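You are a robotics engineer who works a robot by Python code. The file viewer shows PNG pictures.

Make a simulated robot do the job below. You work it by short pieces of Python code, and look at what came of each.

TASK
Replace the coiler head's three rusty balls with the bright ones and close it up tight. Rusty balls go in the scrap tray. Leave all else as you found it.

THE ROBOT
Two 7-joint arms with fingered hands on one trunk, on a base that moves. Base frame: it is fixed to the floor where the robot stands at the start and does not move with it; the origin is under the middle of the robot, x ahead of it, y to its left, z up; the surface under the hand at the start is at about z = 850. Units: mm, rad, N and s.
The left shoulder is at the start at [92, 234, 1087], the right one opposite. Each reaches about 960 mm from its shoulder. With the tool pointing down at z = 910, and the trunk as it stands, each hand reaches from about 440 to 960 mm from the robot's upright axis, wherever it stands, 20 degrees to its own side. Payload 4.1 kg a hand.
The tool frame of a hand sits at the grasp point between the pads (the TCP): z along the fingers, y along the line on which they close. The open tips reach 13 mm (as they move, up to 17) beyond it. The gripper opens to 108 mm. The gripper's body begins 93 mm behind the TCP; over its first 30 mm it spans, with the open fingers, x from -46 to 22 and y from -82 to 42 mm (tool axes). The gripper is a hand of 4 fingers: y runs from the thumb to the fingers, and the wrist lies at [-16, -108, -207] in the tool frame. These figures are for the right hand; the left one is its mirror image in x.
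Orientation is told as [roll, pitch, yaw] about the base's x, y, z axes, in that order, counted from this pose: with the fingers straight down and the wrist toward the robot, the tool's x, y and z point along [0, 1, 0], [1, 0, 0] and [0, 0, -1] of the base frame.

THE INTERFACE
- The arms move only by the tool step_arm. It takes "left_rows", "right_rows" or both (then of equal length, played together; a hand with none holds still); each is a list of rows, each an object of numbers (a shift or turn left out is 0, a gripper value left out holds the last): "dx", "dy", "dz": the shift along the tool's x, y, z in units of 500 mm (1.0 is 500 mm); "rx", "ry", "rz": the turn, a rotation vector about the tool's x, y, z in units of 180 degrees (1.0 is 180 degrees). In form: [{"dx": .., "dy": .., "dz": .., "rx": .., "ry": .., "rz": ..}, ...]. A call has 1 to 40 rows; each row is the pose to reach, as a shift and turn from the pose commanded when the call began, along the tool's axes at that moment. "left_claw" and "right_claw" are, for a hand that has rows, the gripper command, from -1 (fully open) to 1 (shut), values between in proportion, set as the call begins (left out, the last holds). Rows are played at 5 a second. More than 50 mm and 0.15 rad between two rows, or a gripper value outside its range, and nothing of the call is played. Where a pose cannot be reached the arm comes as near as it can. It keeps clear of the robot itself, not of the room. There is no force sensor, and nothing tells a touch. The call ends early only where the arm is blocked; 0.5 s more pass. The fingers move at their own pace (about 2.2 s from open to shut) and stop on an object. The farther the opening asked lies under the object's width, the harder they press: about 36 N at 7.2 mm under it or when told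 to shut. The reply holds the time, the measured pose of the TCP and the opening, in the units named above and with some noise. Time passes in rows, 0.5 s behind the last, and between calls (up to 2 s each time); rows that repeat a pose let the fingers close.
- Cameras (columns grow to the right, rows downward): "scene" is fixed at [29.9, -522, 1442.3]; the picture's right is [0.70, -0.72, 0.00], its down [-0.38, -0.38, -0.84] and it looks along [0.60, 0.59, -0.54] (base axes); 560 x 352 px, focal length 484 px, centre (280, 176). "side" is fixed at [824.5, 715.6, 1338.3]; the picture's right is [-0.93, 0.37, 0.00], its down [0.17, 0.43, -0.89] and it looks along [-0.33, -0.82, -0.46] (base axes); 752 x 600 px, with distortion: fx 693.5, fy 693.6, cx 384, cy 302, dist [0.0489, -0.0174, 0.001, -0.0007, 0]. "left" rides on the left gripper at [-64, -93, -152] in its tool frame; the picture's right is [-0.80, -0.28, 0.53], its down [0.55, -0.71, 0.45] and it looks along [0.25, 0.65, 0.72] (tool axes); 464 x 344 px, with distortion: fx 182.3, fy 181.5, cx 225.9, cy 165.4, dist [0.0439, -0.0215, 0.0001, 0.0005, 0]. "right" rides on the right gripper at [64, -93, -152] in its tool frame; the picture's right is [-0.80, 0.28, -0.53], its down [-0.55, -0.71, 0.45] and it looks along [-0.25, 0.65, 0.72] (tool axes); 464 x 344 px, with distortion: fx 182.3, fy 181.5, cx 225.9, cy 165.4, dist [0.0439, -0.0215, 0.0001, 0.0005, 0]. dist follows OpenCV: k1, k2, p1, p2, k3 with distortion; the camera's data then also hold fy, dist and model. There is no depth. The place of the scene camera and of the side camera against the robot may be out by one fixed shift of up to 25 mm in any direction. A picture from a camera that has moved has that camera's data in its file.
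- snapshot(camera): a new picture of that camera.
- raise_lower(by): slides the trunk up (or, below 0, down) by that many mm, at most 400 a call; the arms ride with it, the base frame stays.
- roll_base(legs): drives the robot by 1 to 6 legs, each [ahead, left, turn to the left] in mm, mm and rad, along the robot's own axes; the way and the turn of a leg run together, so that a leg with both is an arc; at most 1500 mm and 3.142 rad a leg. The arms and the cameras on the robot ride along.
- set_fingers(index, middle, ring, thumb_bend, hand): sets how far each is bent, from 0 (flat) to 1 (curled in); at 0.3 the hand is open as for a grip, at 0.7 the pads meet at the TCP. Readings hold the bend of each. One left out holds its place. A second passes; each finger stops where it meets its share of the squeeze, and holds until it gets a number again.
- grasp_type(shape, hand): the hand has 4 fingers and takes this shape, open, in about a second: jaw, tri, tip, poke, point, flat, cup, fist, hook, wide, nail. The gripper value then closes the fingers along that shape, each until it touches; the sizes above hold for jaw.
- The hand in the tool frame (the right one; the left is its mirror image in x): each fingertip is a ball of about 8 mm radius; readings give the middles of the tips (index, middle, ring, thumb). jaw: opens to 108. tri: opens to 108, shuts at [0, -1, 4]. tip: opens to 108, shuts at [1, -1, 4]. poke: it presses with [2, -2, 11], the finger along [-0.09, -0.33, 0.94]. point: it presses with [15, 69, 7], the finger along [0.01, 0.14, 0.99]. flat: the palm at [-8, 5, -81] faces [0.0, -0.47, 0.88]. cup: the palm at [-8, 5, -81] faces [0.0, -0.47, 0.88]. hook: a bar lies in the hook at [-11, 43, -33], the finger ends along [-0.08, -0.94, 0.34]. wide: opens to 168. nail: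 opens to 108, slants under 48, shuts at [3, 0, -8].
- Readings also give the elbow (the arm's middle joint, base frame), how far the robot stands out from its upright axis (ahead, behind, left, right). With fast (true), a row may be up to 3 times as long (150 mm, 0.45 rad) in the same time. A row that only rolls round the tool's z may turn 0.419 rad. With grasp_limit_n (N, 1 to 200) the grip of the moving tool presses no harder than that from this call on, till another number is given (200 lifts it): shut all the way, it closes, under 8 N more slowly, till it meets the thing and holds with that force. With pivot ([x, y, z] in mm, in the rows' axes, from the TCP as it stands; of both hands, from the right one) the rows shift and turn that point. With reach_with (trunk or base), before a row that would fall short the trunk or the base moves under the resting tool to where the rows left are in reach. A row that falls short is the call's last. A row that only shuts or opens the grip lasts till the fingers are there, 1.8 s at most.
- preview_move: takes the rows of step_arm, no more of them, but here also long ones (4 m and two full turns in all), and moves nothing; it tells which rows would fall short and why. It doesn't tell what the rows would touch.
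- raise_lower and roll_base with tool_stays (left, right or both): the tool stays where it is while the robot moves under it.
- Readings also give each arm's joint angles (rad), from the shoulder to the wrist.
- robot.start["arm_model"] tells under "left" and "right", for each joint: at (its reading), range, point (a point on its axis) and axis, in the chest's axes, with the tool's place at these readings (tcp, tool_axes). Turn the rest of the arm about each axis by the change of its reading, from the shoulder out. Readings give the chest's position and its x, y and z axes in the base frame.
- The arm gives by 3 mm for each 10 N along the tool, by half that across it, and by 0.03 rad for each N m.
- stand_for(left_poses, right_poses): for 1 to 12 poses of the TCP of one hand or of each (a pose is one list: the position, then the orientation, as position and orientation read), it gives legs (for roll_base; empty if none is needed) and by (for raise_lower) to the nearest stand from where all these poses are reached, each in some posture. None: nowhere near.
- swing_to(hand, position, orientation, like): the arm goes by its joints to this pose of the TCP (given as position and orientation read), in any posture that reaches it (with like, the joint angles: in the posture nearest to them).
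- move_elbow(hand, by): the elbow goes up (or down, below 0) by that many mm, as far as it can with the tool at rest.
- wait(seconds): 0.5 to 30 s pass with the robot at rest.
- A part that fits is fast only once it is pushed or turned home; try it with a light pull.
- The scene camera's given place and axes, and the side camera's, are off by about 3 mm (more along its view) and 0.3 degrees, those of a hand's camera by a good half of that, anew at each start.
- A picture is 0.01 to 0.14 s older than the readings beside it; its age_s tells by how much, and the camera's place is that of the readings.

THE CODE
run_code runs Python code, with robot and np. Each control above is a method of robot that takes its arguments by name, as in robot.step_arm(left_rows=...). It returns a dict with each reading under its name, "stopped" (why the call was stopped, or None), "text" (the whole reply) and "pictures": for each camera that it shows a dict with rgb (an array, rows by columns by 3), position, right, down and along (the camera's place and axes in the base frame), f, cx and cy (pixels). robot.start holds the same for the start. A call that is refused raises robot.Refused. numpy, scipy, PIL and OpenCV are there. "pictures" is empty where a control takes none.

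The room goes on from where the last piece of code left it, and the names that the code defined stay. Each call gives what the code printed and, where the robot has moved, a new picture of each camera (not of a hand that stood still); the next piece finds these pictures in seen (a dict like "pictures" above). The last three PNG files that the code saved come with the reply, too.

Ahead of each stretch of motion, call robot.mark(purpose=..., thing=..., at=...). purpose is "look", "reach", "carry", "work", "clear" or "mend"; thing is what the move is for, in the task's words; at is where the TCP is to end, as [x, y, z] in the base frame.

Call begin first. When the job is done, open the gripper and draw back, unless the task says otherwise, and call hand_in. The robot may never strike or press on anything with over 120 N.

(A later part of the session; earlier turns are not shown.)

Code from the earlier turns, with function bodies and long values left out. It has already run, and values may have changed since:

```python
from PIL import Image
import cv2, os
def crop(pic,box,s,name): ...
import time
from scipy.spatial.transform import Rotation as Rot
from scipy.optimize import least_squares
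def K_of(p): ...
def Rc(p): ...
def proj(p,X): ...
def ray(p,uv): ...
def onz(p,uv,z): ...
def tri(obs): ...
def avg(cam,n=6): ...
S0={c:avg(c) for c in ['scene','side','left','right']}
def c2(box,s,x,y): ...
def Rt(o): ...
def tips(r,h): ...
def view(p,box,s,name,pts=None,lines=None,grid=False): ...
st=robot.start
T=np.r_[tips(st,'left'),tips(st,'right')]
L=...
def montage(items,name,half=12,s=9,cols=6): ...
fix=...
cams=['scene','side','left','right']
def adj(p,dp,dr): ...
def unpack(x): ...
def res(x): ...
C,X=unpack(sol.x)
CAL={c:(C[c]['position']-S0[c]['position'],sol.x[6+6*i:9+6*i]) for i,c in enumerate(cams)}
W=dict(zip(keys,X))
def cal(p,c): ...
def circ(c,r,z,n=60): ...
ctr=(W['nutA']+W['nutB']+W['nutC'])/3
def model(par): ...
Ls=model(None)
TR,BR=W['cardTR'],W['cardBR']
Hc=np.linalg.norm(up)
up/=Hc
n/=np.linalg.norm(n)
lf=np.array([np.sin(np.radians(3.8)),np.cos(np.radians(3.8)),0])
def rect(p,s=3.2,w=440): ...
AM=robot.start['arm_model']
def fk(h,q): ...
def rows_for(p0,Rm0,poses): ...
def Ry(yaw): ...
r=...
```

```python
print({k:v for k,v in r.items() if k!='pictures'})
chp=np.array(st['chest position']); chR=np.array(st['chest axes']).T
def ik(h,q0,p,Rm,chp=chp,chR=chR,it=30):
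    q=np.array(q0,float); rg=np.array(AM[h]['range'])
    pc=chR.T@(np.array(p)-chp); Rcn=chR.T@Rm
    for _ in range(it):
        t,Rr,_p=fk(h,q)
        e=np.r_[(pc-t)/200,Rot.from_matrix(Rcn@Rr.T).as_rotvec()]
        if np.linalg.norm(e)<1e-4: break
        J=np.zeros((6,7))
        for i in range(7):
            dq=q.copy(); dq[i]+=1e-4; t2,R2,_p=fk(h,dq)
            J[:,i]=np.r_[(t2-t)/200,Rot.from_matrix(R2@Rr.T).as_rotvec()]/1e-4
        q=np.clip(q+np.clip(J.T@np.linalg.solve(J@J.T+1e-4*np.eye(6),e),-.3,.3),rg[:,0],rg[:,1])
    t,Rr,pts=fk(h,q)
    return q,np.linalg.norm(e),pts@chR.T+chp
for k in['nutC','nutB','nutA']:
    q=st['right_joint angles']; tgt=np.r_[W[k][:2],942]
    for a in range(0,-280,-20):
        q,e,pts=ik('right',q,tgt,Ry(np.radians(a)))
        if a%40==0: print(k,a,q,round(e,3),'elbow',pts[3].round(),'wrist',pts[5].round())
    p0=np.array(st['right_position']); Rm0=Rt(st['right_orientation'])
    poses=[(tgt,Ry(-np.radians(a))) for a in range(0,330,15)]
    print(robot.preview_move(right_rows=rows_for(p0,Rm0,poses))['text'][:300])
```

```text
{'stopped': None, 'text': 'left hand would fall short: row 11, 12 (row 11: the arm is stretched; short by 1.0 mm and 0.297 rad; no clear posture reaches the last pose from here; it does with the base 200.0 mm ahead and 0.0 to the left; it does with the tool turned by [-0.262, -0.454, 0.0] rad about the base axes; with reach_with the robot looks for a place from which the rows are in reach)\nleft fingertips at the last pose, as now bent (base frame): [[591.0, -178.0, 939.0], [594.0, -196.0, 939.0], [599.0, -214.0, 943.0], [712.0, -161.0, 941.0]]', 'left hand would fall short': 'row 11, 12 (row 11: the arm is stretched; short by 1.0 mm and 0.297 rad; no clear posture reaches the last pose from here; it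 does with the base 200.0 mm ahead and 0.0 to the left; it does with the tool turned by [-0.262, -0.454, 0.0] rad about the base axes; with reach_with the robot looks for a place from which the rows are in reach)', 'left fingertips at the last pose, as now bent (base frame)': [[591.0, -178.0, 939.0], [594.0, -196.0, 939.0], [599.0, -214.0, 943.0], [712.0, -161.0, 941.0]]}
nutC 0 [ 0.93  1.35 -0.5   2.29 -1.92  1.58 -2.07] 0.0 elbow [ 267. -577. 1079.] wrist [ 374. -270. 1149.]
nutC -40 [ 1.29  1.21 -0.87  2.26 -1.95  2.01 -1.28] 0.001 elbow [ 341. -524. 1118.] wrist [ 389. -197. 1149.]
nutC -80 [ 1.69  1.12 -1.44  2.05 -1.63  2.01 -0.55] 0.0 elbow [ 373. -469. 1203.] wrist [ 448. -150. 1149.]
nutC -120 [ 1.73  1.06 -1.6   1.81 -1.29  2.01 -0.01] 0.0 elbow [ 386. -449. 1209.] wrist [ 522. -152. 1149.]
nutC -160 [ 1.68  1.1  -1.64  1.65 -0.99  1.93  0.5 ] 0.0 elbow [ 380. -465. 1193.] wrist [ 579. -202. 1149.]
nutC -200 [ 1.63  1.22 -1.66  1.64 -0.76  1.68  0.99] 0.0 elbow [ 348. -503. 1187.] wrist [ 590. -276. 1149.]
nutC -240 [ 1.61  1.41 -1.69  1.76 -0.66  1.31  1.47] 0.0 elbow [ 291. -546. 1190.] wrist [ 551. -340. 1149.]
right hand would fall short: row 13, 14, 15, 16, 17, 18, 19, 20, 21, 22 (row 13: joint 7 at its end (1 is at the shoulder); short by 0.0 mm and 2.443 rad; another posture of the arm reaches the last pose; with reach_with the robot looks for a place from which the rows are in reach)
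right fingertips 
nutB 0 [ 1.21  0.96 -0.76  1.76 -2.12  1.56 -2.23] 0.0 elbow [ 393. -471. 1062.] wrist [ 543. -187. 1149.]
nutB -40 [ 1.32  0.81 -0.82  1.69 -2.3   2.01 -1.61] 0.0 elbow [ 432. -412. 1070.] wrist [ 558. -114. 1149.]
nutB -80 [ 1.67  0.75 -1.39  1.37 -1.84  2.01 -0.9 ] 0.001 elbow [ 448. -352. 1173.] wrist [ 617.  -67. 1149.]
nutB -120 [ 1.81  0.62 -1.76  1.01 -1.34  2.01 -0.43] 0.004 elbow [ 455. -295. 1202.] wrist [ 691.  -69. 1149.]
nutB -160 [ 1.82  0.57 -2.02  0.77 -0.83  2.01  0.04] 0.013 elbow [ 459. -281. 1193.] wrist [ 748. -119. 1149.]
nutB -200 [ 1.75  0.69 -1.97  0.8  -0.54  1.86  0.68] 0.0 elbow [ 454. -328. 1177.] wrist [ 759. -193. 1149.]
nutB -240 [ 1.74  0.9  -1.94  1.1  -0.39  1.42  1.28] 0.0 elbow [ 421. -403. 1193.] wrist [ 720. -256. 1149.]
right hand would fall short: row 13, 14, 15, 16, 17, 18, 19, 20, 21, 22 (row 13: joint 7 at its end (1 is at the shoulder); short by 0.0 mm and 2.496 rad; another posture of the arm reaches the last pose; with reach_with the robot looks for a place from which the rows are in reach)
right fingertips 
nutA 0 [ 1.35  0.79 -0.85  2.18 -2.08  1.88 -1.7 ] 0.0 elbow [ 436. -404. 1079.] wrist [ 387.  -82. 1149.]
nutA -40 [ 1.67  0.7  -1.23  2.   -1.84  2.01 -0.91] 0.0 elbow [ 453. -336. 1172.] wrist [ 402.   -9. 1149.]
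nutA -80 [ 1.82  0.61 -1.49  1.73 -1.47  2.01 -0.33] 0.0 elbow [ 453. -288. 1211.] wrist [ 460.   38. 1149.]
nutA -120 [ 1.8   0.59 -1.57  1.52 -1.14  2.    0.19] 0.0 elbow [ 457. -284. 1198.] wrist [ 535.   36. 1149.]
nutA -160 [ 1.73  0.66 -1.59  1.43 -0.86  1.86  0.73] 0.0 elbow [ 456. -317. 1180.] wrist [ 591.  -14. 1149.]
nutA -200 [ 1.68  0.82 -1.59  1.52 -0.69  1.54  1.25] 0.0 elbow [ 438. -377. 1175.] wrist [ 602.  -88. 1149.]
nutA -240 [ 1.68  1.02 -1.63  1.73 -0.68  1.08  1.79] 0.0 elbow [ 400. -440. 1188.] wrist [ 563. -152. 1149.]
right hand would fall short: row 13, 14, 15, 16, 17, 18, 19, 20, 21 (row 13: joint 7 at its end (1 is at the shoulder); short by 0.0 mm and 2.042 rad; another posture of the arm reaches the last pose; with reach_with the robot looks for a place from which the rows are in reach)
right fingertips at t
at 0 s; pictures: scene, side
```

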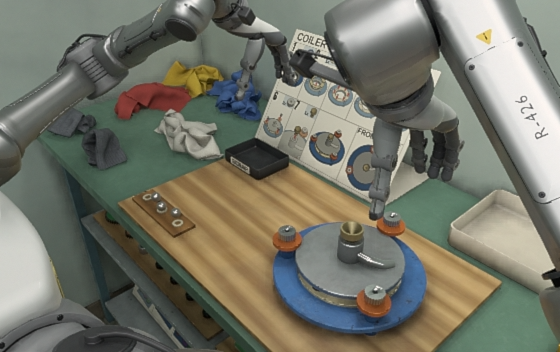

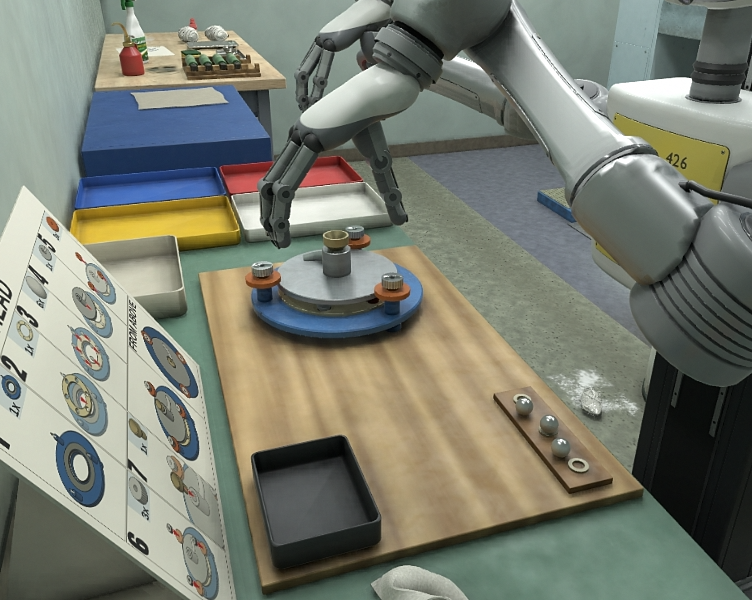

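```python
def ik2(h,q0,p,Rm,dz=0,it=40):
    # IK with a pull to mid-range in the null space
    q=np.array(q0,float); rg=np.array(AM[h]['range']); mid=rg.mean(1); hw=(rg[:,1]-rg[:,0])/2
    cp=chp+[0,0,dz]
    pc=chR.T@(np.array(p)-cp); Rcn=chR.T@Rm
    ax0=np.array(AM[h]['axis'])
    for _ in range(it):
        t,Rr,_p=fk(h,q)
        e=np.r_[(pc-t)/200,Rot.from_matrix(Rcn@Rr.T).as_rotvec()]
        J=np.zeros((6,7))
        for i in range(7):
            dq=q.copy(); dq[i]+=1e-4; t2,R2,_p=fk(h,dq)
            J[:,i]=np.r_[(t2-t)/200,Rot.from_matrix(R2@Rr.T).as_rotvec()]/1e-4
        Jp=J.T@np.linalg.inv(J@J.T+1e-5*np.eye(6))
        q=np.clip(q+np.clip(Jp@e,-.3,.3),rg[:,0],rg[:,1])
        if np.linalg.norm(e)<1e-4: break
    t,Rr,pts=fk(h,q)
    return q,np.linalg.norm(e),pts@chR.T+cp
for dz in (150,250,330):
  for k in['nutC','nutB','nutA']:
    q=st['right_joint angles']; tgt=np.r_[W[k][:2],942]; out=[]
    for a in range(0,-320,-20):
        q,e,pts=ik2('right',q,tgt,Ry(np.radians(a)),dz); out.append((a,q,e,pts))
    Q=np.array([o[1] for o in out])
    print(dz,k,'q5',Q[::2,4],'\n      q6',Q[::2,5],'\n      q7',Q[::2,6],'\n      q4',Q[::2,3],'err',max(o[2] for o in out).round(3),'elbow zmin',min(o[3][3][2] for o in out).round())
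```

```text
150 nutC q5 [-2.3  -2.4  -1.96 -1.61 -1.33 -1.12 -1.02 -1.12] 
      q6 [1.38 2.01 2.01 2.01 1.94 1.71 1.32 0.84] 
      q7 [-2.   -1.36 -0.48  0.06  0.55  1.04  1.53  2.15] 
      q4 [2.32 2.3  2.04 1.78 1.6  1.57 1.69 1.9 ] err 0.001 elbow zmin 1119.0
150 nutB q5 [-2.35 -2.56 -2.18 -1.72 -1.34 -1.13 -1.02 -1.11] 
      q6 [1.38 1.89 2.01 2.01 2.01 1.88 1.5  1.  ] 
      q7 [-2.18 -1.6  -0.88 -0.36  0.12  0.73  1.39  2.1 ] 
      q4 [1.78 1.71 1.38 0.99 0.7  0.69 0.98 1.32] err 0.003 elbow zmin 1109.0
150 nutA q5 [-2.42 -2.19 -1.78 -1.47 -1.25 -1.13 -1.18 -1.51] 
      q6 [1.75 2.01 2.01 2.01 1.9  1.62 1.22 0.83] 
      q7 [-1.68 -0.89 -0.26  0.25  0.78  1.32  1.91  2.76] 
      q4 [2.21 2.01 1.72 1.48 1.37 1.44 1.65 1.89] err 0.015 elbow zmin 965.0
250 nutC q5 [-2.55 -2.71 -2.23 -1.85 -1.6  -1.41 -1.33 -1.44] 
      q6 [1.26 1.91 2.01 2.01 1.98 1.79 1.45 1.02] 
      q7 [-1.98 -1.48 -0.54  0.    0.48  0.99  1.5   2.13] 
      q4 [2.24 2.22 1.96 1.68 1.49 1.44 1.55 1.76] err 0.016 elbow zmin 1132.0
250 nutB q5 [-2.5  -2.74 -2.55 -2.08 -1.81 -1.63 -1.51 -1.61] 
      q6 [1.24 1.76 2.01 2.01 2.01 1.92 1.64 1.25] 
      q7 [-2.17 -1.62 -1.   -0.43  0.01  0.6   1.31  2.04] 
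      q4 [1.7  1.64 1.32 0.88 0.51 0.48 0.8  1.18] err 0.019 elbow zmin 1127.0
250 nutA q5 [-2.66 -2.52 -2.03 -1.73 -1.55 -1.44 -1.5  -1.81] 
      q6 [1.63 2.01 2.01 2.01 1.94 1.72 1.38 1.07] 
      q7 [-1.72 -1.02 -0.31  0.18  0.69  1.24  1.83  2.61] 
      q4 [2.13 1.94 1.62 1.37 1.25 1.31 1.52 1.78] err 0.007 elbow zmin 1075.0
330 nutC q5 [-2.72 -2.86 -2.53 -2.09 -1.85 -1.68 -1.61 -1.72] 
      q6 [1.15 1.76 2.01 2.01 2.   1.86 1.59 1.24] 
      q7 [-1.99 -1.47 -0.71 -0.1   0.37  0.87  1.39  1.99] 
      q4 [2.11 2.1  1.85 1.56 1.35 1.3  1.4  1.62] err 0.023 elbow zmin 1137.0
330 nutB q5 [-2.61 -2.86 -2.86 -2.64 -2.84 -2.86 -2.46 -2.48] 
      q6 [1.11 1.63 1.95 2.01 1.89 1.89 1.85 1.66] 
      q7 [-2.17 -1.63 -1.13 -0.61 -0.24  0.33  1.04  1.66] 
      q4 [1.58 1.52 1.22 0.75 0.11 0.17 0.66 1.1 ] err 0.402 elbow zmin 1076.0
330 nutA q5 [-2.83 -2.86 -2.29 -1.98 -1.83 -1.74 -1.77 -2.03] 
      q6 [1.5  1.98 2.01 2.01 1.97 1.8  1.52 1.24] 
      q7 [-1.77 -1.25 -0.42  0.07  0.56  1.1   1.67  2.34] 
      q4 [2.01 1.86 1.51 1.24 1.1  1.16 1.38 1.65] err 0.015 elbow zmin 1082.0
at 0 s; pictures: none, as the robot has not moved
```

```python
from scipy.optimize import minimize
def best(h,q0,p,Rm,dz):
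    rg=np.array(AM[h]['range']); cp=chp+[0,0,dz]; pc=chR.T@(np.array(p)-cp); Rcn=chR.T@Rm
    mid=rg.mean(1); hw=(rg[:,1]-rg[:,0])/2
    def f(q):
        t,Rr,_=fk(h,q)
        return np.r_[(pc-t)/2,Rot.from_matrix(Rcn@Rr.T).as_rotvec()*100,((q-mid)/hw)**5]
    s=least_squares(f,q0,max_nfev=40)
    return s.x,np.linalg.norm(s.fun[:6]),fk(h,s.x)[2]@chR.T+cp
for dz in (0,150):
  for k in['nutC','nutB','nutA']:
    tgt=np.r_[W[k][:2],942]
    for nm,q,rng in (('now',np.array(st['right_joint angles']),range(30,-320,-40)),('flip',np.array(st['right_joint angles'])*[1,1,1,1,1,-1,1]+[0,0,0,0,np.pi,0,np.pi],range(-50,260,40))):
        Q=[];E=[]
        for a in rng:
            q,e,pts=best('right',q,tgt,Ry(np.radians(a)),dz); Q.append(q); E.append(pts[3][2])
        Q=np.array(Q)
        print(dz,k,nm,list(rng),'\n   q5',Q[:,4],'\n   q6',Q[:,5],'\n   q7',Q[:,6],'\n   elbow z',np.round(E))
```

```text
0 nutC now [30, -10, -50, -90, -130, -170, -210, -250, -290] 
   q5 [-1.58 -1.89 -1.72 -1.38 -1.05 -0.79 -0.68 -0.73 -0.89] 
   q6 [0.96 1.4  1.53 1.64 1.72 1.72 1.56 1.26 0.81] 
   q7 [-2.73 -1.74 -0.94 -0.45 -0.03  0.48  1.06  1.68  2.33] 
   elbow z [1158. 1189. 1296. 1312. 1293. 1254. 1204. 1165. 1197.]
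0 nutC flip [-50, -10, 30, 70, 110, 150, 190, 230] 
   q5 [1.34 0.93 1.16 1.85 2.25 2.47 2.45 2.2 ] 
   q6 [-1.54 -1.18 -0.76 -1.2  -1.43 -1.61 -1.71 -1.75] 
   q7 [ 2.56  1.88  0.93 -0.15 -0.91 -1.64 -2.29 -2.76] 
   elbow z [1297. 1265. 1223. 1061. 1091. 1183. 1261. 1286.]
0 nutB now [30, -10, -50, -90, -130, -170, -210, -250, -290] 
   q5 [-1.57 -1.86 -1.68 -1.31 -0.92 -0.59 -0.46 -0.63 -0.74] 
   q6 [0.92 1.2  1.47 1.66 1.85 1.95 1.77 1.38 0.84] 
   q7 [-2.79 -1.82 -1.2  -0.79 -0.4   0.13  0.83  1.56  2.25] 
   elbow z [1167. 1227. 1270. 1273. 1243. 1204. 1182. 1154. 1191.]
0 nutB flip [-50, -10, 30, 70, 110, 150, 190, 230] 
   q5 [1.4  1.07 1.24 1.77 2.16 2.44 2.45 2.13] 
   q6 [-1.5  -1.3  -1.04 -1.15 -1.49 -1.79 -1.93 -1.92] 
   q7 [ 2.32  1.67  0.78 -0.25 -1.07 -1.85 -2.58 -3.07] 
   elbow z [1266. 1195. 1128. 1088. 1109. 1176. 1217. 1233.]
0 nutA now [30, -10, -50, -90, -130, -170, -210, -250, -290] 
   q5 [-1.81 -1.8  -1.47 -1.09 -0.77 -0.6  -0.63 -0.76 -0.73] 
   q6 [0.99 1.33 1.48 1.6  1.69 1.64 1.4  1.   0.35] 
   q7 [-2.07 -1.24 -0.73 -0.35  0.09  0.68  1.35  2.    2.57] 
   elbow z [1240. 1300. 1332. 1324. 1293. 1246. 1189. 1180. 1306.]
0 nutA flip [-50, -10, 30, 70, 110, 150, 190, 230] 
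   q5 [1.68 1.16 0.91 1.48 2.01 2.33 2.49 2.37] 
   q6 [-1.39 -1.41 -0.84 -1.13 -1.27 -1.54 -1.69 -1.75] 
   q7 [ 2.78  2.25  1.61  0.37 -0.53 -1.26 -1.99 -2.59] 
   elbow z [1357. 1280. 1287. 1074. 1079. 1129. 1222. 1277.]
150 nutC now [30, -10, -50, -90, -130, -170, -210, -250, -290] 
   q5 [-2.07 -2.32 -2.04 -1.62 -1.26 -1.   -0.88 -0.92 -1.02] 
   q6 [0.59 1.3  1.49 1.56 1.59 1.56 1.41 1.1  0.54] 
   q7 [-2.37 -1.51 -0.68 -0.25  0.1   0.52  1.02  1.6   2.23] 
   elbow z [1317. 1274. 1349. 1351. 1331. 1298. 1258. 1225. 1282.]
150 nutC flip [-50, -10, 30, 70, 110, 150, 190, 230] 
   q5 [0.88 0.39 0.37 1.56 1.99 2.21 2.17 1.92] 
   q6 [-1.71 -1.26 -0.62 -0.64 -1.26 -1.45 -1.55 -1.6 ] 
   q7 [ 2.69  2.05  1.34 -0.22 -1.04 -1.7  -2.24 -2.65] 
   elbow z [1283. 1295. 1310. 1258. 1172. 1246. 1306. 1333.]
150 nutB now [30, -10, -50, -90, -130, -170, -210, -250, -290] 
   q5 [-1.73 -2.14 -1.91 -1.5  -1.09 -0.76 -0.63 -0.79 -0.84] 
   q6 [0.53 1.09 1.4  1.57 1.73 1.8  1.63 1.26 0.66] 
   q7 [-2.61 -1.61 -1.03 -0.64 -0.3   0.16  0.78  1.48  2.16] 
   elbow z [1304. 1300. 1321. 1318. 1289. 1254. 1234. 1206. 1252.]
150 nutB flip [-50, -10, 30, 70, 110, 150, 190, 230] 
   q5 [1.08 0.71 0.89 1.56 1.99 2.25 2.25 1.94] 
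   q6 [-1.54 -1.3  -0.98 -1.   -1.36 -1.64 -1.79 -1.79] 
   q7 [ 2.44  1.74  0.8  -0.31 -1.18 -1.92 -2.56 -3.  ] 
   elbow z [1283. 1217. 1159. 1149. 1170. 1233. 1267. 1282.]
150 nutA now [30, -10, -50, -90, -130, -170, -210, -250, -290] 
   q5 [-2.24 -2.15 -1.73 -1.32 -1.   -0.83 -0.87 -1.01 -0.26] 
   q6 [ 1.04  1.33  1.45  1.53  1.58  1.51  1.3   0.89 -0.08] 
   q7 [-1.92 -0.99 -0.5  -0.16  0.22  0.72  1.32  1.96  1.92] 
   elbow z [1263. 1349. 1368. 1354. 1323. 1280. 1228. 1220. 1380.]
150 nutA flip [-50, -10, 30, 70, 110, 150, 190, 230] 
   q5 [1.27 0.71 0.45 0.97 1.75 2.1  2.24 2.12] 
   q6 [-1.67 -1.58 -1.02 -0.63 -1.11 -1.39 -1.54 -1.61] 
   q7 [ 2.97  2.31  1.67  0.57 -0.64 -1.36 -2.01 -2.51] 
   elbow z [1314. 1260. 1277. 1251. 1152. 1199. 1273. 1319.]
at 0 s; pictures: none, as the robot has not moved
```

```python
cmd={h:[np.array(st[h+'_position'],float),Rt([0,0,0]),0.0] for h in('left','right')}  # commanded pos, R, unwrapped yaw
last=dict(st); LOG=[]
def rows_for(p0,Rm0,poses):
    out=[]; prev=np.zeros(3)
    for p,Rm in poses:
        d=Rm0.T@(np.array(p)-p0)/500; rv=Rot.from_matrix(Rm0.T@Rm).as_rotvec(); n=np.linalg.norm(rv)
        if n>1e-6:
            c=[rv*(1+k*2*np.pi/n) for k in(-1,0,1)]; rv=min(c,key=lambda v:np.linalg.norm(v-prev))
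        prev=rv; rv=rv/np.pi
        out.append({k:float(v) for k,v in zip(['dx','dy','dz','rx','ry','rz'],np.r_[d,rv])})
    return out
def Rw(w):
    # w = [x,y,z,yaw_deg,(tilt about tool x deg),(tilt about tool y deg)]
    R=Ry(np.radians(w[3]))
    if len(w)>4: R=R@Rot.from_rotvec(np.radians([w[4],w[5] if len(w)>5 else 0,0])).as_matrix()
    return R
cur={h:np.r_[cmd[h][0],0,0,0] for h in cmd}
def pad(w): w=np.array(w,float); return np.r_[w,np.zeros(6-len(w))]
def path(h,wps,v=35,va=8.0,blend=0.0,ease=True,start=None):
    # dense polyline through waypoints, corners rounded, sampled with soft start and stop
    pts=[pad(cur[h] if start is None else start)]+[pad(w) for w in wps]
    cost=lambda d:max(np.linalg.norm(d[:3])/v,np.linalg.norm(d[3:])/va)
    D=[pts[0]]
    for i in range(1,len(pts)):
        if blend>0 and i<len(pts)-1:
            a,b,c=pts[i-1],pts[i],pts[i+1]
            fa=min(.45,blend/max(np.linalg.norm((b-a)[:3]),1e-6)); fc=min(.45,blend/max(np.linalg.norm((c-b)[:3]),1e-6))
            s,e=b+(a-b)*fa,b+(c-b)*fc
            for t in np.linspace(0,1,12): D.append((1-t)**2*s+2*t*(1-t)*b+t*t*e)
        else: D.append(pts[i])
    D=np.array(D); s=np.r_[0,np.cumsum([cost(d)+1e-9 for d in np.diff(D,axis=0)])]
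    tot=s[-1]
    if ease and tot>1.5:
        n=int(np.ceil(tot+1.5)); wt=np.ones(n); wt[0]=.5; wt[-1]=.3; wt[-2]=min(wt[-2],.7)
    else: n=max(1,int(np.ceil(tot-1e-6))); wt=np.ones(n)
    u=np.cumsum(wt)/wt.sum()*tot
    return [np.array([np.interp(x,s,D[:,j]) for j in range(6)]) for x in u]
def mkrows(h,ws): return rows_for(cur[h][:3],Rw(cur[h]),[(w[:3],Rw(w)) for w in ws])
def prev_(h,ws):
    t=robot.preview_move(**{h+'_rows':mkrows(h,ws[:40])})['text']; return t.split('\n')[0]
def claw(w): return float(np.clip(1-w/54,-1,1))
def report(r,h):
    p=np.array(r[h+'_position']); Rm=Rt(r[h+'_orientation'])
    e=np.degrees(Rot.from_matrix(Rm@Rw(cur[h]).T).as_rotvec())
    print(f"t={r['t']} {h} cmd {cur[h]} err {p-cur[h][:3]} rot {e} w={r[h+'_gripper_width']} stop={r['stopped']}")
def play(h,ws,width=None,lim=None,quiet=False,**kw):
    global last
    ws=[pad(w) for w in ws]
    while ws:
        part,ws=ws[:40],ws[40:]
        a={h+'_rows':mkrows(h,part)}
        if width is not None: a[h+'_claw']=claw(width)
        if lim is not None: a['grasp_limit_n']=lim
        r=robot.step_arm(**a,**kw); last=r; cur[h]=part[-1].copy(); LOG.append((h,cur[h].copy(),{k:v for k,v in r.items() if k!='pictures'}))
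        if not quiet or r['stopped']: report(r,h)
        if r['stopped'] or 'short' in r['text']:
            print(r['text']); raise RuntimeError('stopped')
    return r
def go(h,wps,width=None,lim=None,quiet=False,**kw): return play(h,path(h,wps,**kw),width,lim,quiet)
NA,NB,NC=[W[k][:2].copy() for k in('nutA','nutB','nutC')]
ws=path('right',[[*NC,990,-200]],va=8.3); print(len(ws),prev_('right',ws))
ws=path('right',[[*NC,990,-280]],va=8.3); print(len(ws),prev_('right',ws))
```

```text
26 every row is in reach
36 every row is in reach
at 0 s; pictures: scene, side
```

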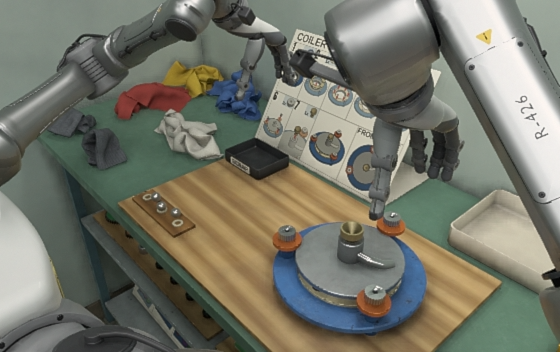

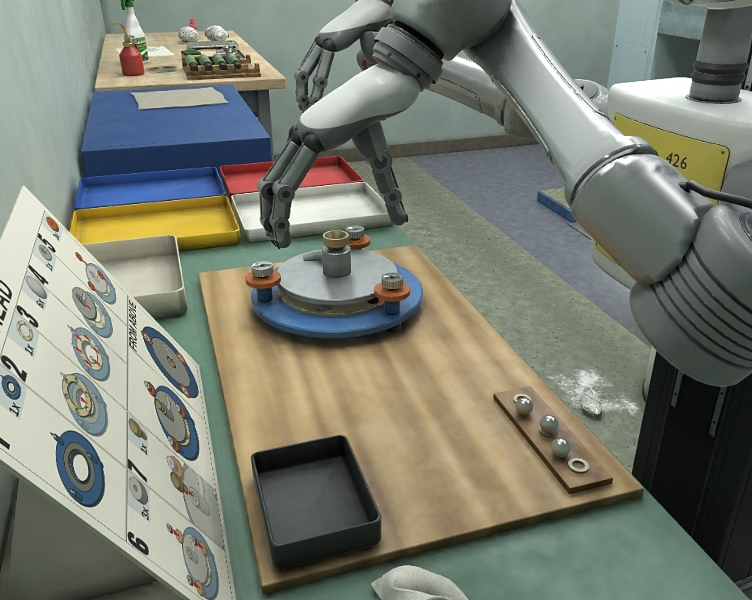

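```python
robot.mark(purpose='reach',thing='thumb nut (front right) of the coiler head',at=[float(NC[0]),float(NC[1]),945])
r=robot.grasp_type(shape='tri',hand='right'); print(r['right_fingertips'],r['right_bend'])
r=go('right',[[*NC,1005,-210]],width=46,va=8.3)
print(r['text'])
```

```text
[[10.1, 61.1, 3.5], [-9.6, 62.4, 3.6], [-26.4, -6.7, -58.0], [-7.0, -60.6, 2.1]] [0.3, 0.3, 0.94, 0.31]
t=7.3 right cmd [ 482.4  -254.01 1005.   -210.      0.      0.  ] err [-4.1   1.81  0.7 ] rot [-0.04 -0.31  0.06] w=46.6 stop=None
t: 7.3
left_position: [629.9, 118.5, 1108.8]
left_orientation: [0.003, 0.002, -0.001]
left_gripper_width: 107.8
left_shape: jaw
left_bend: [0.3, 0.3, 0.3, 0.3]
left_fingertips: [[-10.0, 61.5, 4.5], [9.4, 61.9, 4.1], [28.3, 61.6, -0.3], [6.9, -61.5, 1.7]]
left_joint angles: [1.466, 0.843, -0.726, 2.011, 1.189, -1.911, 1.274]
left_elbow: [428.5, 408.4, 1130.5]
right_position: [478.3, -252.2, 1005.7]
right_orientation: [-0.002, 0.005, 2.619]
right_gripper_width: 46.6
right_shape: tri
right_bend: [0.53, 0.53, 0.95, 0.52]
right_fingertips: [[9.2, 30.6, 5.1], [-10.0, 30.9, 4.4], [-27.6, -7.5, -60.1], [-2.8, -31.2, 2.9]]
right_joint angles: [2.058, 1.262, -2.136, 1.677, -0.503, 1.567, 0.969]
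right_elbow: [311.1, -488.1, 1280.4]
right joints allow a turn about the tool's z of: [1.92, -4.189]
trunk travel left (down, up): [-575.0, 365.0]
robot x, y, heading: [0.7, -1.5, -0.001]
stands out: [712.0, 289.0, 486.0, 572.0]
chest position: [4.9, -1.0, 1068.2]
chest axes: [[1.0, 0.0, -0.0043], [0.0, 1.0, 0.0006], [0.0043, -0.0006, 1.0]]
at 7 s; pictures: scene, right, side
```

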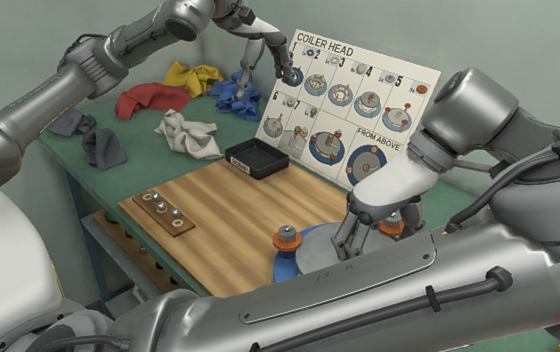

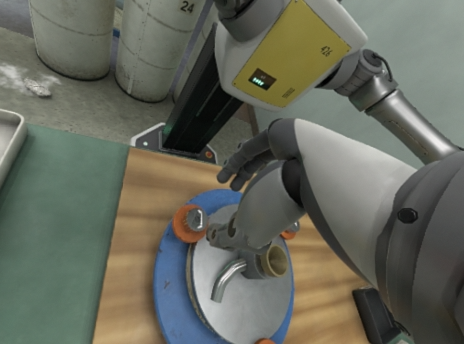

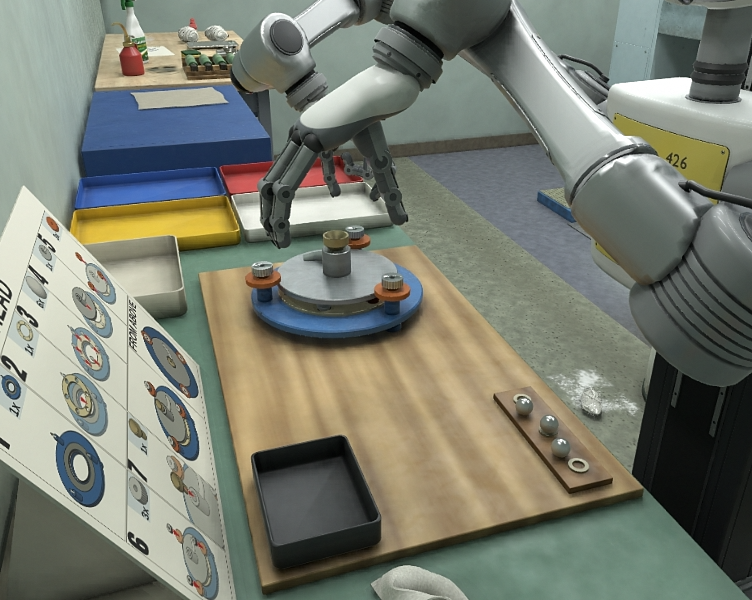

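```python
CAMOFF={'right':(st['pictures']['right'],),'left':(st['pictures']['left'],)}
def cam_in_tool(h,r):
    p=r['pictures'][h]; Rm=Rt(r[h+'_orientation']); return Rm.T@(p['position']-np.array(r[h+'_position'])),Rc(p)@Rm
print(cam_in_tool('right',st)); print(cam_in_tool('right',r)); print(cam_in_tool('left',st))
for i in range(4):
    p=robot.snapshot(camera='right')['pictures']['right']; print(p['position'],p['along'],p['age_s'])
print(r['pictures']['right']['position'], seen['right']['position'])
pr=cal(avg('right',4),'right')
def model():
    Ls=[]
    for c in[NA,NB,NC]:
        Ls+=[circ(c,14,942.3,24),circ(c,25,926,36)]
    Ls+=[circ(ctr,90,917.5,120),circ(ctr,128,888,160),circ(ctr,18,975,30)]
    return Ls
view(pr,(140,140,320,344),6,'a.png',pts=tips(r,'right'),lines=model())
view(cal(avg('side',3),'side'),(280,110,420,270),7,'b.png',pts=tips(r,'right'))
```

```text
(array([  64.99,  -94.69, -151.61]), array([[-0.8 ,  0.28, -0.53],
       [-0.55, -0.71,  0.45],
       [-0.25,  0.65,  0.72]]))
Traceback (most recent call last):
  File "code16", line 5, in <module>
    print(cam_in_tool('right',st)); print(cam_in_tool('right',r)); print(cam_in_tool('left',st))
                                          ~~~~~~~~~~~^^^^^^^^^^^
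  File "code16", line 4, in cam_in_tool
    p=r['pictures'][h]; Rm=Rt(r[h+'_orientation']); return Rm.T@(p['position']-np.array(r[h+'_position'])),Rc(p)@Rm
      ~~~~~~~~~~~~~^^^
KeyError: 'right'
at 7 s; pictures: none, as the robot has not moved
```

```python
print(r['pictures'].keys())
for i in range(4):
    p=robot.snapshot(camera='right')['pictures']['right']; print(p['position'],p['along'],p['age_s'])
print(seen['right']['position'])
Rm=Rt(r['right_orientation']); print(Rm.T@(p['position']-np.array(r['right_position'])))
pr=cal(avg('right',4),'right')
def model():
    Ls=[]
    for c in[NA,NB,NC]:
        Ls+=[circ(c,14,942.3,24),circ(c,25,926,36)]
    Ls+=[circ(ctr,90,917.5,120),circ(ctr,128,888,160),circ(ctr,18,975,30)]
    return Ls
view(pr,(140,140,320,344),6,'a.png',pts=tips(r,'right'),lines=model())
view(cal(avg('side',3),'side'),(280,110,420,270),7,'b.png',pts=tips(r,'right'))
```

```text
dict_keys([])
[ 526.6 -355.3 1157. ] [-0.44  0.54 -0.72] 0.048
[ 526.6 -355.3 1157. ] [-0.44  0.54 -0.72] 0.048
[ 526.6 -355.3 1157. ] [-0.44  0.54 -0.72] 0.048
[ 526.6 -355.3 1157. ] [-0.44  0.54 -0.72] 0.048
[ 526.6 -355.3 1157. ]
[  64.93  -94.07 -150.96]
at 7 s; pictures: a.png, b.png
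```

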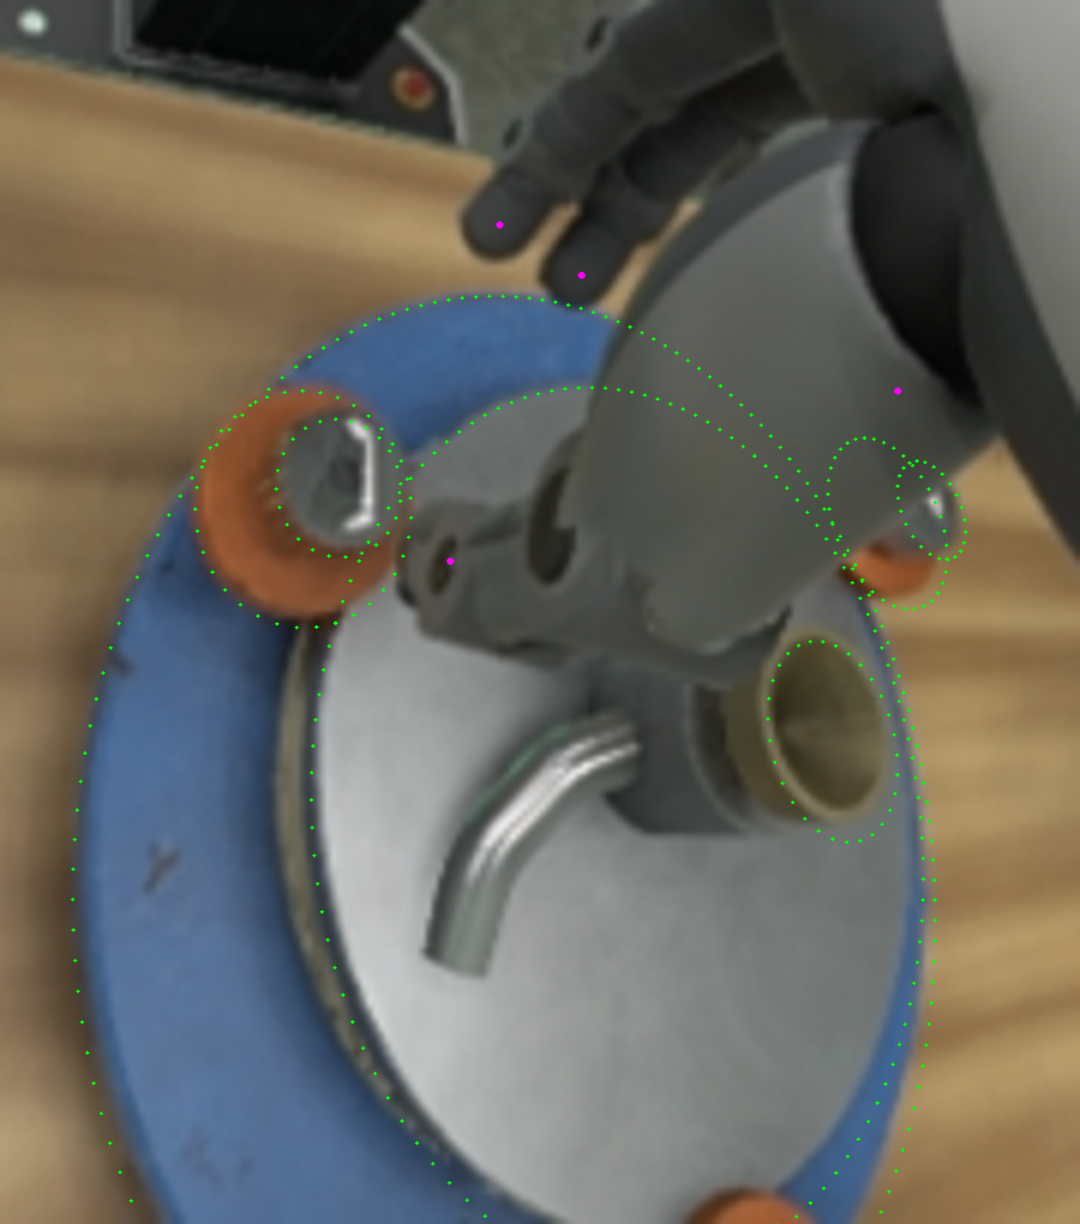

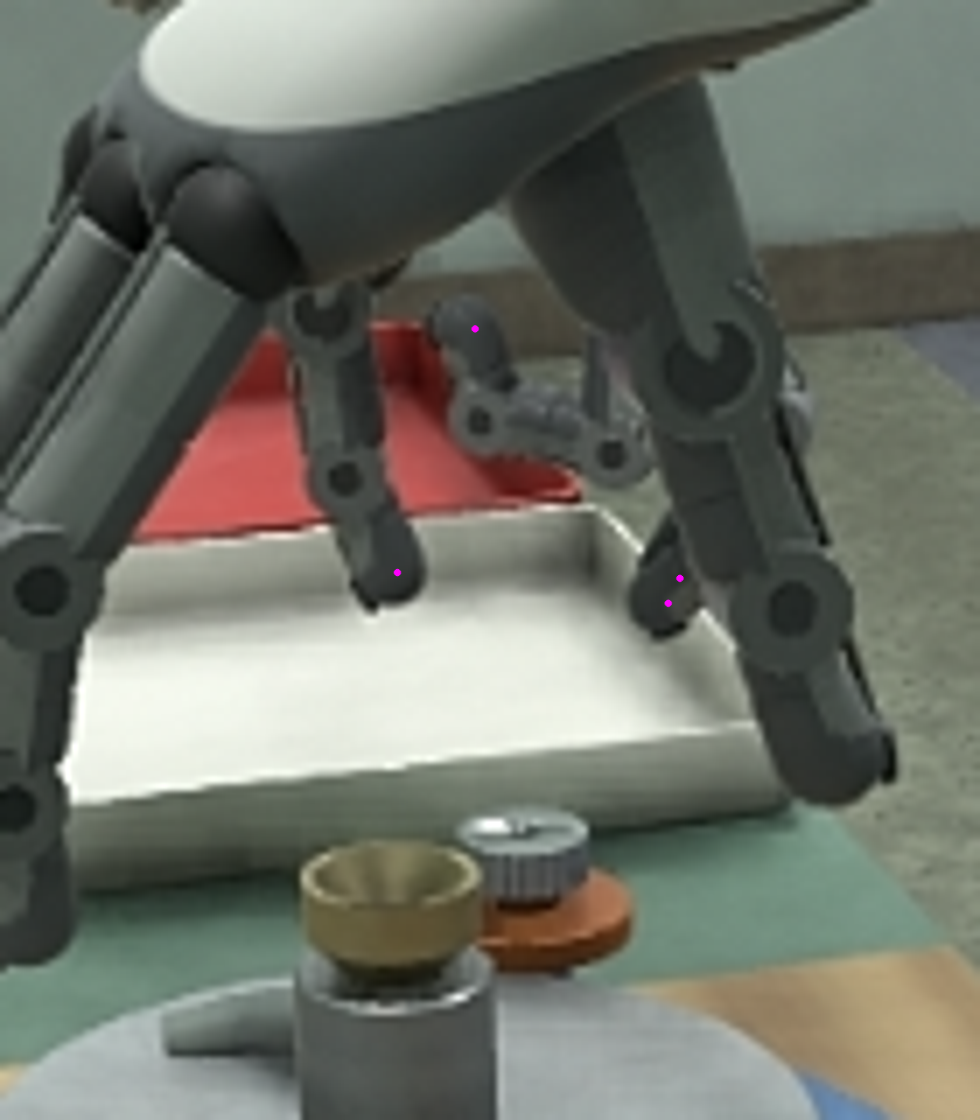

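```python
def fkw(r,h):
    t,Rr,_=fk(h,r[h+'_joint angles']); A=np.array(r['chest axes']).T
    return A@t+np.array(r['chest position']),A@Rr
for rr,h in((st,'right'),(st,'left'),(r,'left'),(r,'right')):
    t,Rr=fkw(rr,h); Rm=Rt(rr[h+'_orientation']); d=np.array(rr[h+'_position'])-t
    print(h,t,d,Rm.T@d,np.degrees(Rot.from_matrix(Rm@Rr.T).as_rotvec()))
print(robot.preview_move(right_rows=[{'dx':0.0}])['text'])
print(tips(r,'right'))
print(robot.preview_move(right_rows=[{'rz':-0.5},{'rz':-1.0}])['text'])
print(robot.preview_move(left_rows=[{'dx':0.0}])['text']); print(tips(r,'left'))
```

```text
right [ 475.92 -268.43 1134.27] [ 5.48 -0.87 -2.57] [-0.88  5.48  2.56] [-0.03  0.23 -0.04]
left [ 626.    119.31 1111.4 ] [ 3.1  -0.31 -2.9 ] [-0.31  3.11  2.9 ] [ 0.08  0.34 -0.11]
left [ 625.22  118.39 1110.6 ] [ 4.68  0.11 -1.8 ] [0.11 4.68 1.79] [0.1  0.2  0.08]
right [ 475.9  -252.4  1008.54] [ 2.4   0.2  -2.84] [-1.37 -1.97  2.86] [-0.03  0.21 -0.  ]
every row is in reach
right fingertips at the last pose, as now bent (base frame): [[449.0, -246.0, 1001.0], [458.0, -229.0, 1002.0], [500.0, -234.0, 1066.0], [508.0, -266.0, 1003.0]]
[[ 447.22 -244.9  1000.43]
 [ 456.54 -228.12 1001.17]
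 [ 498.25 -231.98 1065.89]
 [ 506.75 -265.35 1002.96]]
every row is in reach
right fingertips at the last pose, as now bent (base frame): [[510.0, -260.0, 1001.0], [502.0, -277.0, 1002.0], [459.0, -273.0, 1066.0], [451.0, -240.0, 1003.0]]
every row is in reach
left fingertips at the last pose, as now bent (base frame): [[690.0, 110.0, 1105.0], [691.0, 129.0, 1105.0], [691.0, 147.0, 1109.0], [568.0, 126.0, 1107.0]]
[[ 691.38  108.45 1104.15]
 [ 691.8   127.85 1104.6 ]
 [ 691.53  146.74 1109.06]
 [ 568.4   125.47 1107.24]]
at 7 s; pictures: scene, side
```

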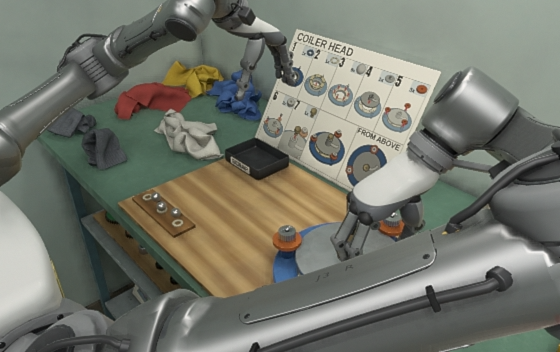

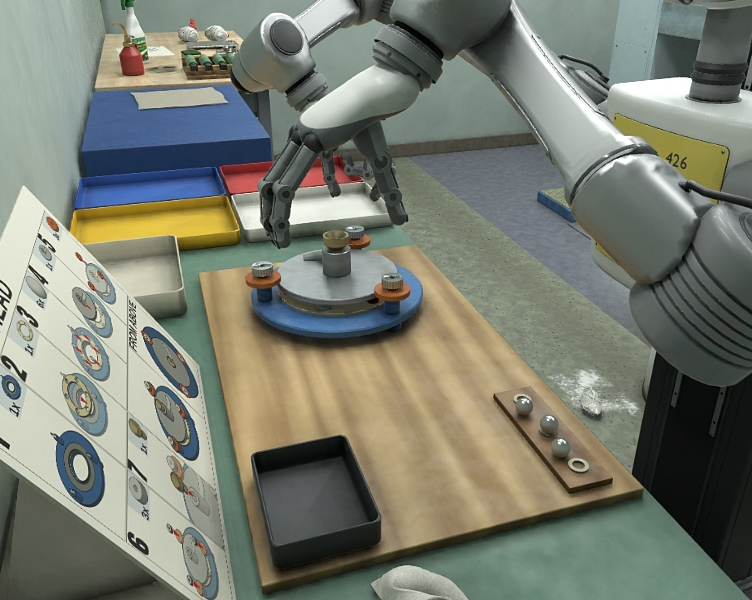

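```python
rng_=np.random.default_rng(0)
def cmdpose(h,n=14):
    data=[]
    for i in range(n):
        d=rng_.uniform(-3,3,3)+[0,0,0]; rv=np.array([rng_.uniform(-.05,.05),rng_.uniform(-.05,.05),rng_.uniform(-.95,.95)])
        if i%2: d=d+rng_.uniform(-150,150,3)*[1,1,0]+[0,0,-60]
        row={k:float(v) for k,v in zip(['dx','dy','dz','rx','ry','rz'],np.r_[d/500,rv])}
        o=robot.preview_move(**{h+'_rows':[row]})
        data.append((d,Rot.from_rotvec(rv*np.pi).as_matrix(),np.array(o[h+' fingertips at the last pose, as now bent (base frame)'])))
    Rn=Rw(cur[h]); t0=np.array(last[h+'_fingertips'])
    def f(x):
        R=Rot.from_rotvec(x[3:6]).as_matrix()@Rn; tp=x[6:].reshape(4,3)
        return np.r_[np.concatenate([(x[:3]+(d+tp@Q.T)@R.T-Y).ravel() for d,Q,Y in data]),(tp-t0).ravel()*.3]
    s=least_squares(f,np.r_[cur[h][:3],0,0,0,t0.ravel()])
    print(h,'cmd',s.x[:3],'book',cur[h][:3],'rot',np.degrees(s.x[3:6]),'rms',s.fun.std().round(2)); print(s.x[6:].reshape(4,3))
    return s.x[:3],s.x[3:6]
t0=time.time(); a=cmdpose('right',30); b=cmdpose('left',30); print(time.time()-t0)
```

```text
right cmd [ 479.71 -253.13 1005.92] book [ 482.4  -254.01 1005.  ] rot [ 0.02  0.01 -0.01] rms 0.27
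[[  8.97  30.     4.92]
 [ -9.96  31.01   3.97]
 [-27.02  -8.   -60.05]
 [ -2.89 -31.01   2.91]]
left cmd [ 628.7   119.33 1109.51] book [ 629.1  119.  1108.5] rot [ 0.02  0.01 -0.02] rms 0.28
[[ -8.98  61.07   4.45]
 [ 10.01  62.     4.45]
 [ 28.05  62.02   0.37]
 [  6.92 -60.95   2.44]]
15.998221635818481
at 7 s; pictures: scene, side
```

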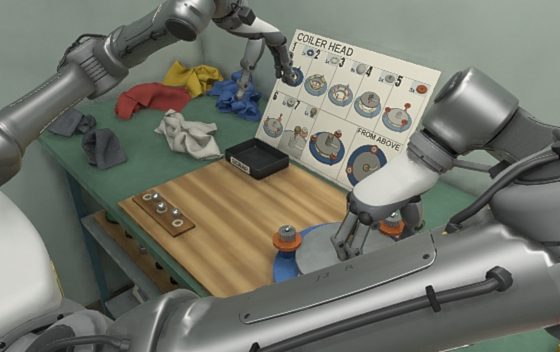

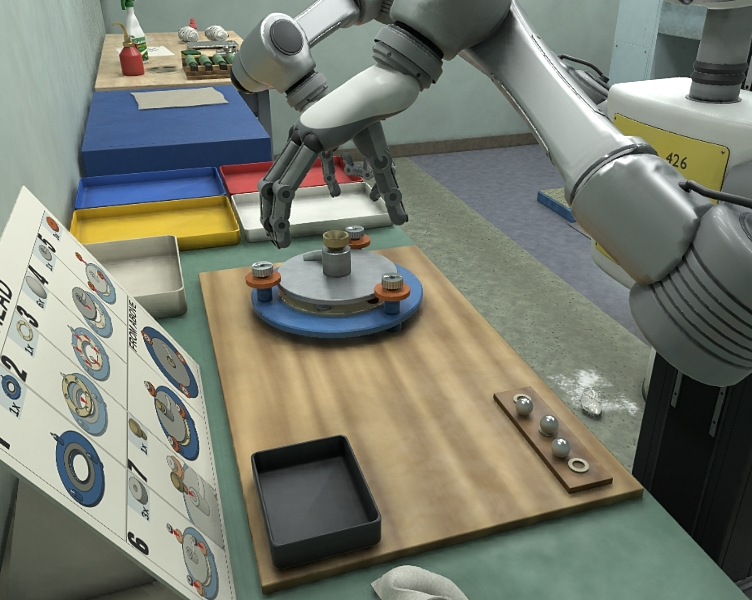

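```python
cur['right'][:3]=a[0]; cur['left'][:3]=b[0]
V={'scene0':('scene',S0['scene']),'side0':('side',S0['side']),'left0':('left',S0['left']),'right0':('right',S0['right'])}
V['right1']=('right',avg('right',4)); V['side1']=('side',avg('side',3)); V['scene1']=('scene',avg('scene',3))
OBS={k:{c+'0':uv for c,uv in d.items()} for k,d in L.items()}
FIX=[(Xk,c+'0',uv) for k,(Xk,d) in fix.items() for c,uv in d.items()]
T1=tips(r,'right')
OBS['nutC']['right1']=c2((140,140),6,343,476); OBS['trump']['right1']=c2((140,140),6,824,728); OBS['bNR']['right1']=(129,148)
items=[(k,V['right1'][1],OBS[k]['right1']) for k in('nutC','trump','bNR')]
p1=cal(V['right1'][1],'right')
items+=[('tip%d'%i,p1,proj(p1,T1[i])[0]) for i in(0,1)]
p0=C['right']
items+=[('tip%d'%i,p0,proj(p0,T[4+i])[0]) for i in(0,1)]
ps=cal(V['side1'][1],'side'); items+=[('tip%d'%i,ps,proj(ps,T1[i])[0]) for i in(0,2,3)]
montage(items,'a.png',half=20,s=7,cols=5)
print([(i[0],np.round(i[2],1)) for i in items])
```

```text
[('nutC', array([196.8, 218.9])), ('trump', array([276.9, 260.9])), ('bNR', array([129, 148])), ('tip0', array([222.8, 177. ])), ('tip1', array([236.4, 185.4])), ('tip0', array([229.2, 157.8])), ('tip1', array([241.3, 165.3])), ('tip0', array([376.6, 192.1])), ('tip2', array([347.4, 156.5])), ('tip3', array([336.3, 191.3]))]
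at 7 s; pictures: a.png
```

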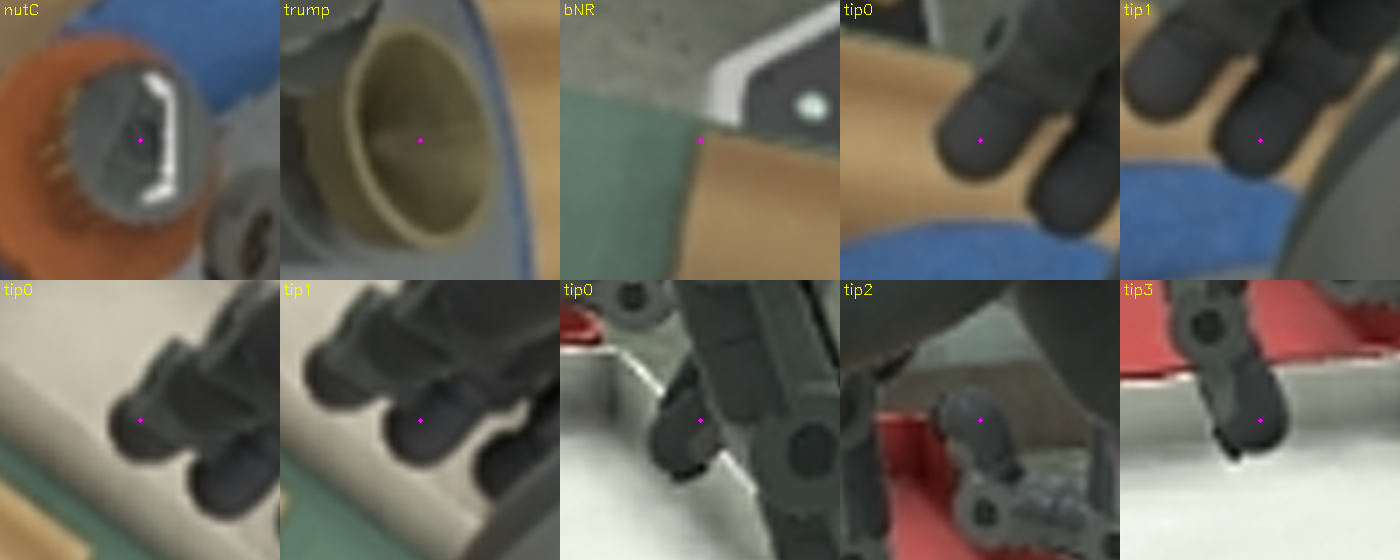

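```python
OBS['bNR']['right1']=(129.2,146.3); OBS['nutC']['right1']=(197.0,219.4)
FIX+=[(T1[0],'right1',(222.2,177.1)),(T1[1],'right1',(235.5,185.5)),(T[4],'right0',(230,158.5)),(T[5],'right0',(241.4,166.4)),(T1[2],'side0',(346,156.2)),(T1[3],'side0',(335.3,191.3))]
def adjc(p,c,x):
    if c in('scene','side'): return adj(p,x[:3],x[3:])
    return adj(p,Rc(p).T@x[:3],x[3:])
def BA(verbose=True):
    global CAL6,W
    keys=list(OBS); hv=[k for k in V if V[k][0] in('left','right')]
    X0=np.array([W[k] if k in W else tri([(cal(V[v][1],V[v][0]),uv) for v,uv in OBS[k].items()])[0] for k in keys])
    nh=len(hv)
    def unpack(x):
        c6={c:x[3+6*i:9+6*i]+(np.r_[x[:3],0,0,0] if i<2 else 0) for i,c in enumerate(cams)}
        Cv={v:adjc(p,c,c6[c]) for v,(c,p) in V.items()}
        for j,v in enumerate(hv): Cv[v]=adj(Cv[v],x[27+6*j:30+6*j],x[30+6*j:33+6*j])
        return c6,Cv,x[27+6*nh:].reshape(-1,3)
    def res(x):
        c6,Cv,X=unpack(x); r=list(x[:3]/20)
        for i,c in enumerate(cams): r+=list(x[3+6*i:6+6*i]/(2.5 if i<2 else 1.5))+list(x[6+6*i:9+6*i]/(0.004 if i<2 else 0.004))
        for j in range(nh): r+=list(x[27+6*j:30+6*j]/.5)+list(x[30+6*j:33+6*j]/.0012)
        for k,Xk in zip(keys,X):
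            for v,uv in OBS[k].items(): r+=list((proj(Cv[v],Xk)[0]-uv)/0.35)
        for Xk,v,uv in FIX: r+=list((proj(Cv[v],Xk)[0]-uv)/0.9)
        return np.array(r)
    s=least_squares(res,np.r_[np.zeros(27+6*nh),X0.ravel()],x_scale='jac')
    CAL6,Cv,X=unpack(s.x); W.update(dict(zip(keys,X)))
    print('cost',s.cost)
    for c in cams: print(c,CAL6[c]*[1,1,1,57.3,57.3,57.3])
    for j,v in enumerate(hv): print(v,s.x[27+6*j:33+6*j]*[1,1,1,57.3,57.3,57.3])
    if verbose:
        for k,Xk in zip(keys,X): print(k,Xk,' '.join(f"{v}{proj(Cv[v],Xk)[0]-uv}" for v,uv in OBS[k].items()))
        print([(v,proj(Cv[v],Xk)[0]-uv) for Xk,v,uv in FIX])
    return Cv
Cv=BA()
def cal(p,c): return adjc(p,c,CAL6[c])
def snap(c,n=3): return cal(avg(c,n),c)
NA,NB,NC=[W[k][:2].copy() for k in('nutA','nutB','nutC')]; ctr=(W['nutA']+W['nutB']+W['nutC'])/3
```

```text
cost 24.16474127960504
scene [ 3.78 13.73 15.76  0.01  0.44 -0.19]
side [ 1.01 11.02 14.32  0.13 -0.05  0.02]
left [-0.2   0.48 -0.24  0.11 -0.08  0.12]
right [ 1.27 -1.25 -2.96  0.11  0.05  0.24]
left0 [-0.05  0.04  0.01  0.01 -0.01  0.01]
right0 [ 0.05 -0.07  0.29  0.   -0.02 -0.03]
right1 [ 0.05 -0.16  0.08  0.01  0.02  0.05]
cardTR [ 912.07  -87.9  1115.53] scene0[0.18 0.08] left0[-0.15  0.  ] right0[ 0.16 -0.16] side0[0.11 0.09]
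cardBR [762.67 -78.65 855.23] left0[ 0.09 -0.01] right0[-0.5   0.22] side0[-0.24 -0.11]
bFR [ 720.58 -354.66  862.03] scene0[-0.23 -0.11] right0[0.3  0.46] side0[-0.17  0.03]
bNR [ 339.42 -329.29  862.15] right0[-0.24 -0.12] side0[ 0.33 -0.33] right1[-0.29  0.34]
bNL [383.42 326.37 860.91] scene0[0.07 0.01] side0[ 0.03 -0.01]
fromC [798.15 -10.45 910.46] scene0[-0.06 -0.15] left0[0.07 0.06] right0[ 0.21 -0.02] side0[0.04 0.07]
ball0 [436.35 187.37 881.35] scene0[-0.16  0.01] side0[-0.09 -0.  ]
ball1 [428.9  225.64 881.45] scene0[-0.01  0.  ] side0[-0.  0.]
ball2 [439.49 262.67 880.72] scene0[0.01 0.  ] side0[ 0.01 -0.  ]
ring0 [424.36 165.31 872.88] scene0[-0.05  0.  ] side0[-0.03 -0.  ]
ring2 [432.25 284.8  872.85] scene0[-0.02 -0.  ] side0[-0.01  0.  ]
nutA [494.33 -65.37 943.19] scene0[0.07 0.37] side0[-0.28 -0.16] right0[-0.29 -0.15]
nutB [ 650.49 -170.19  942.6 ] scene0[0.03 0.06] side0[0.05 0.01] right0[ 0.03 -0.12]
nutC [ 481.63 -253.23  942.91] scene0[-0.43 -0.2 ] side0[-0.07  0.13] right0[ 0.35 -0.06] right1[-0.24 -0.1 ]
trump [ 542.24 -162.72  974.99] scene0[0.07 0.01] side0[-0.06  0.32] right0[0.33 0.26] right1[ 0.39 -0.21]
[('scene0', array([0.12, 0.22])), ('side0', array([ 0.93, -1.08])), ('scene0', array([0.01, 0.84])), ('side0', array([ 0.28, -0.11])), ('scene0', array([ 0.74, -0.03])), ('scene0', array([ 0.74, -0.11])), ('scene0', array([ 0.58, -0.61])), ('scene0', array([ 0.68, -0.45])), ('right1', array([-0.03,  0.21])), ('right1', array([0.12, 0.12])), ('right0', array([-0.48, -0.27])), ('right0', array([ 0.18, -0.68])), ('side0', array([0.86, 0.63])), ('side0', array([0.35, 0.31]))]
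at 7 s; pictures: none, as the robot has not moved
```

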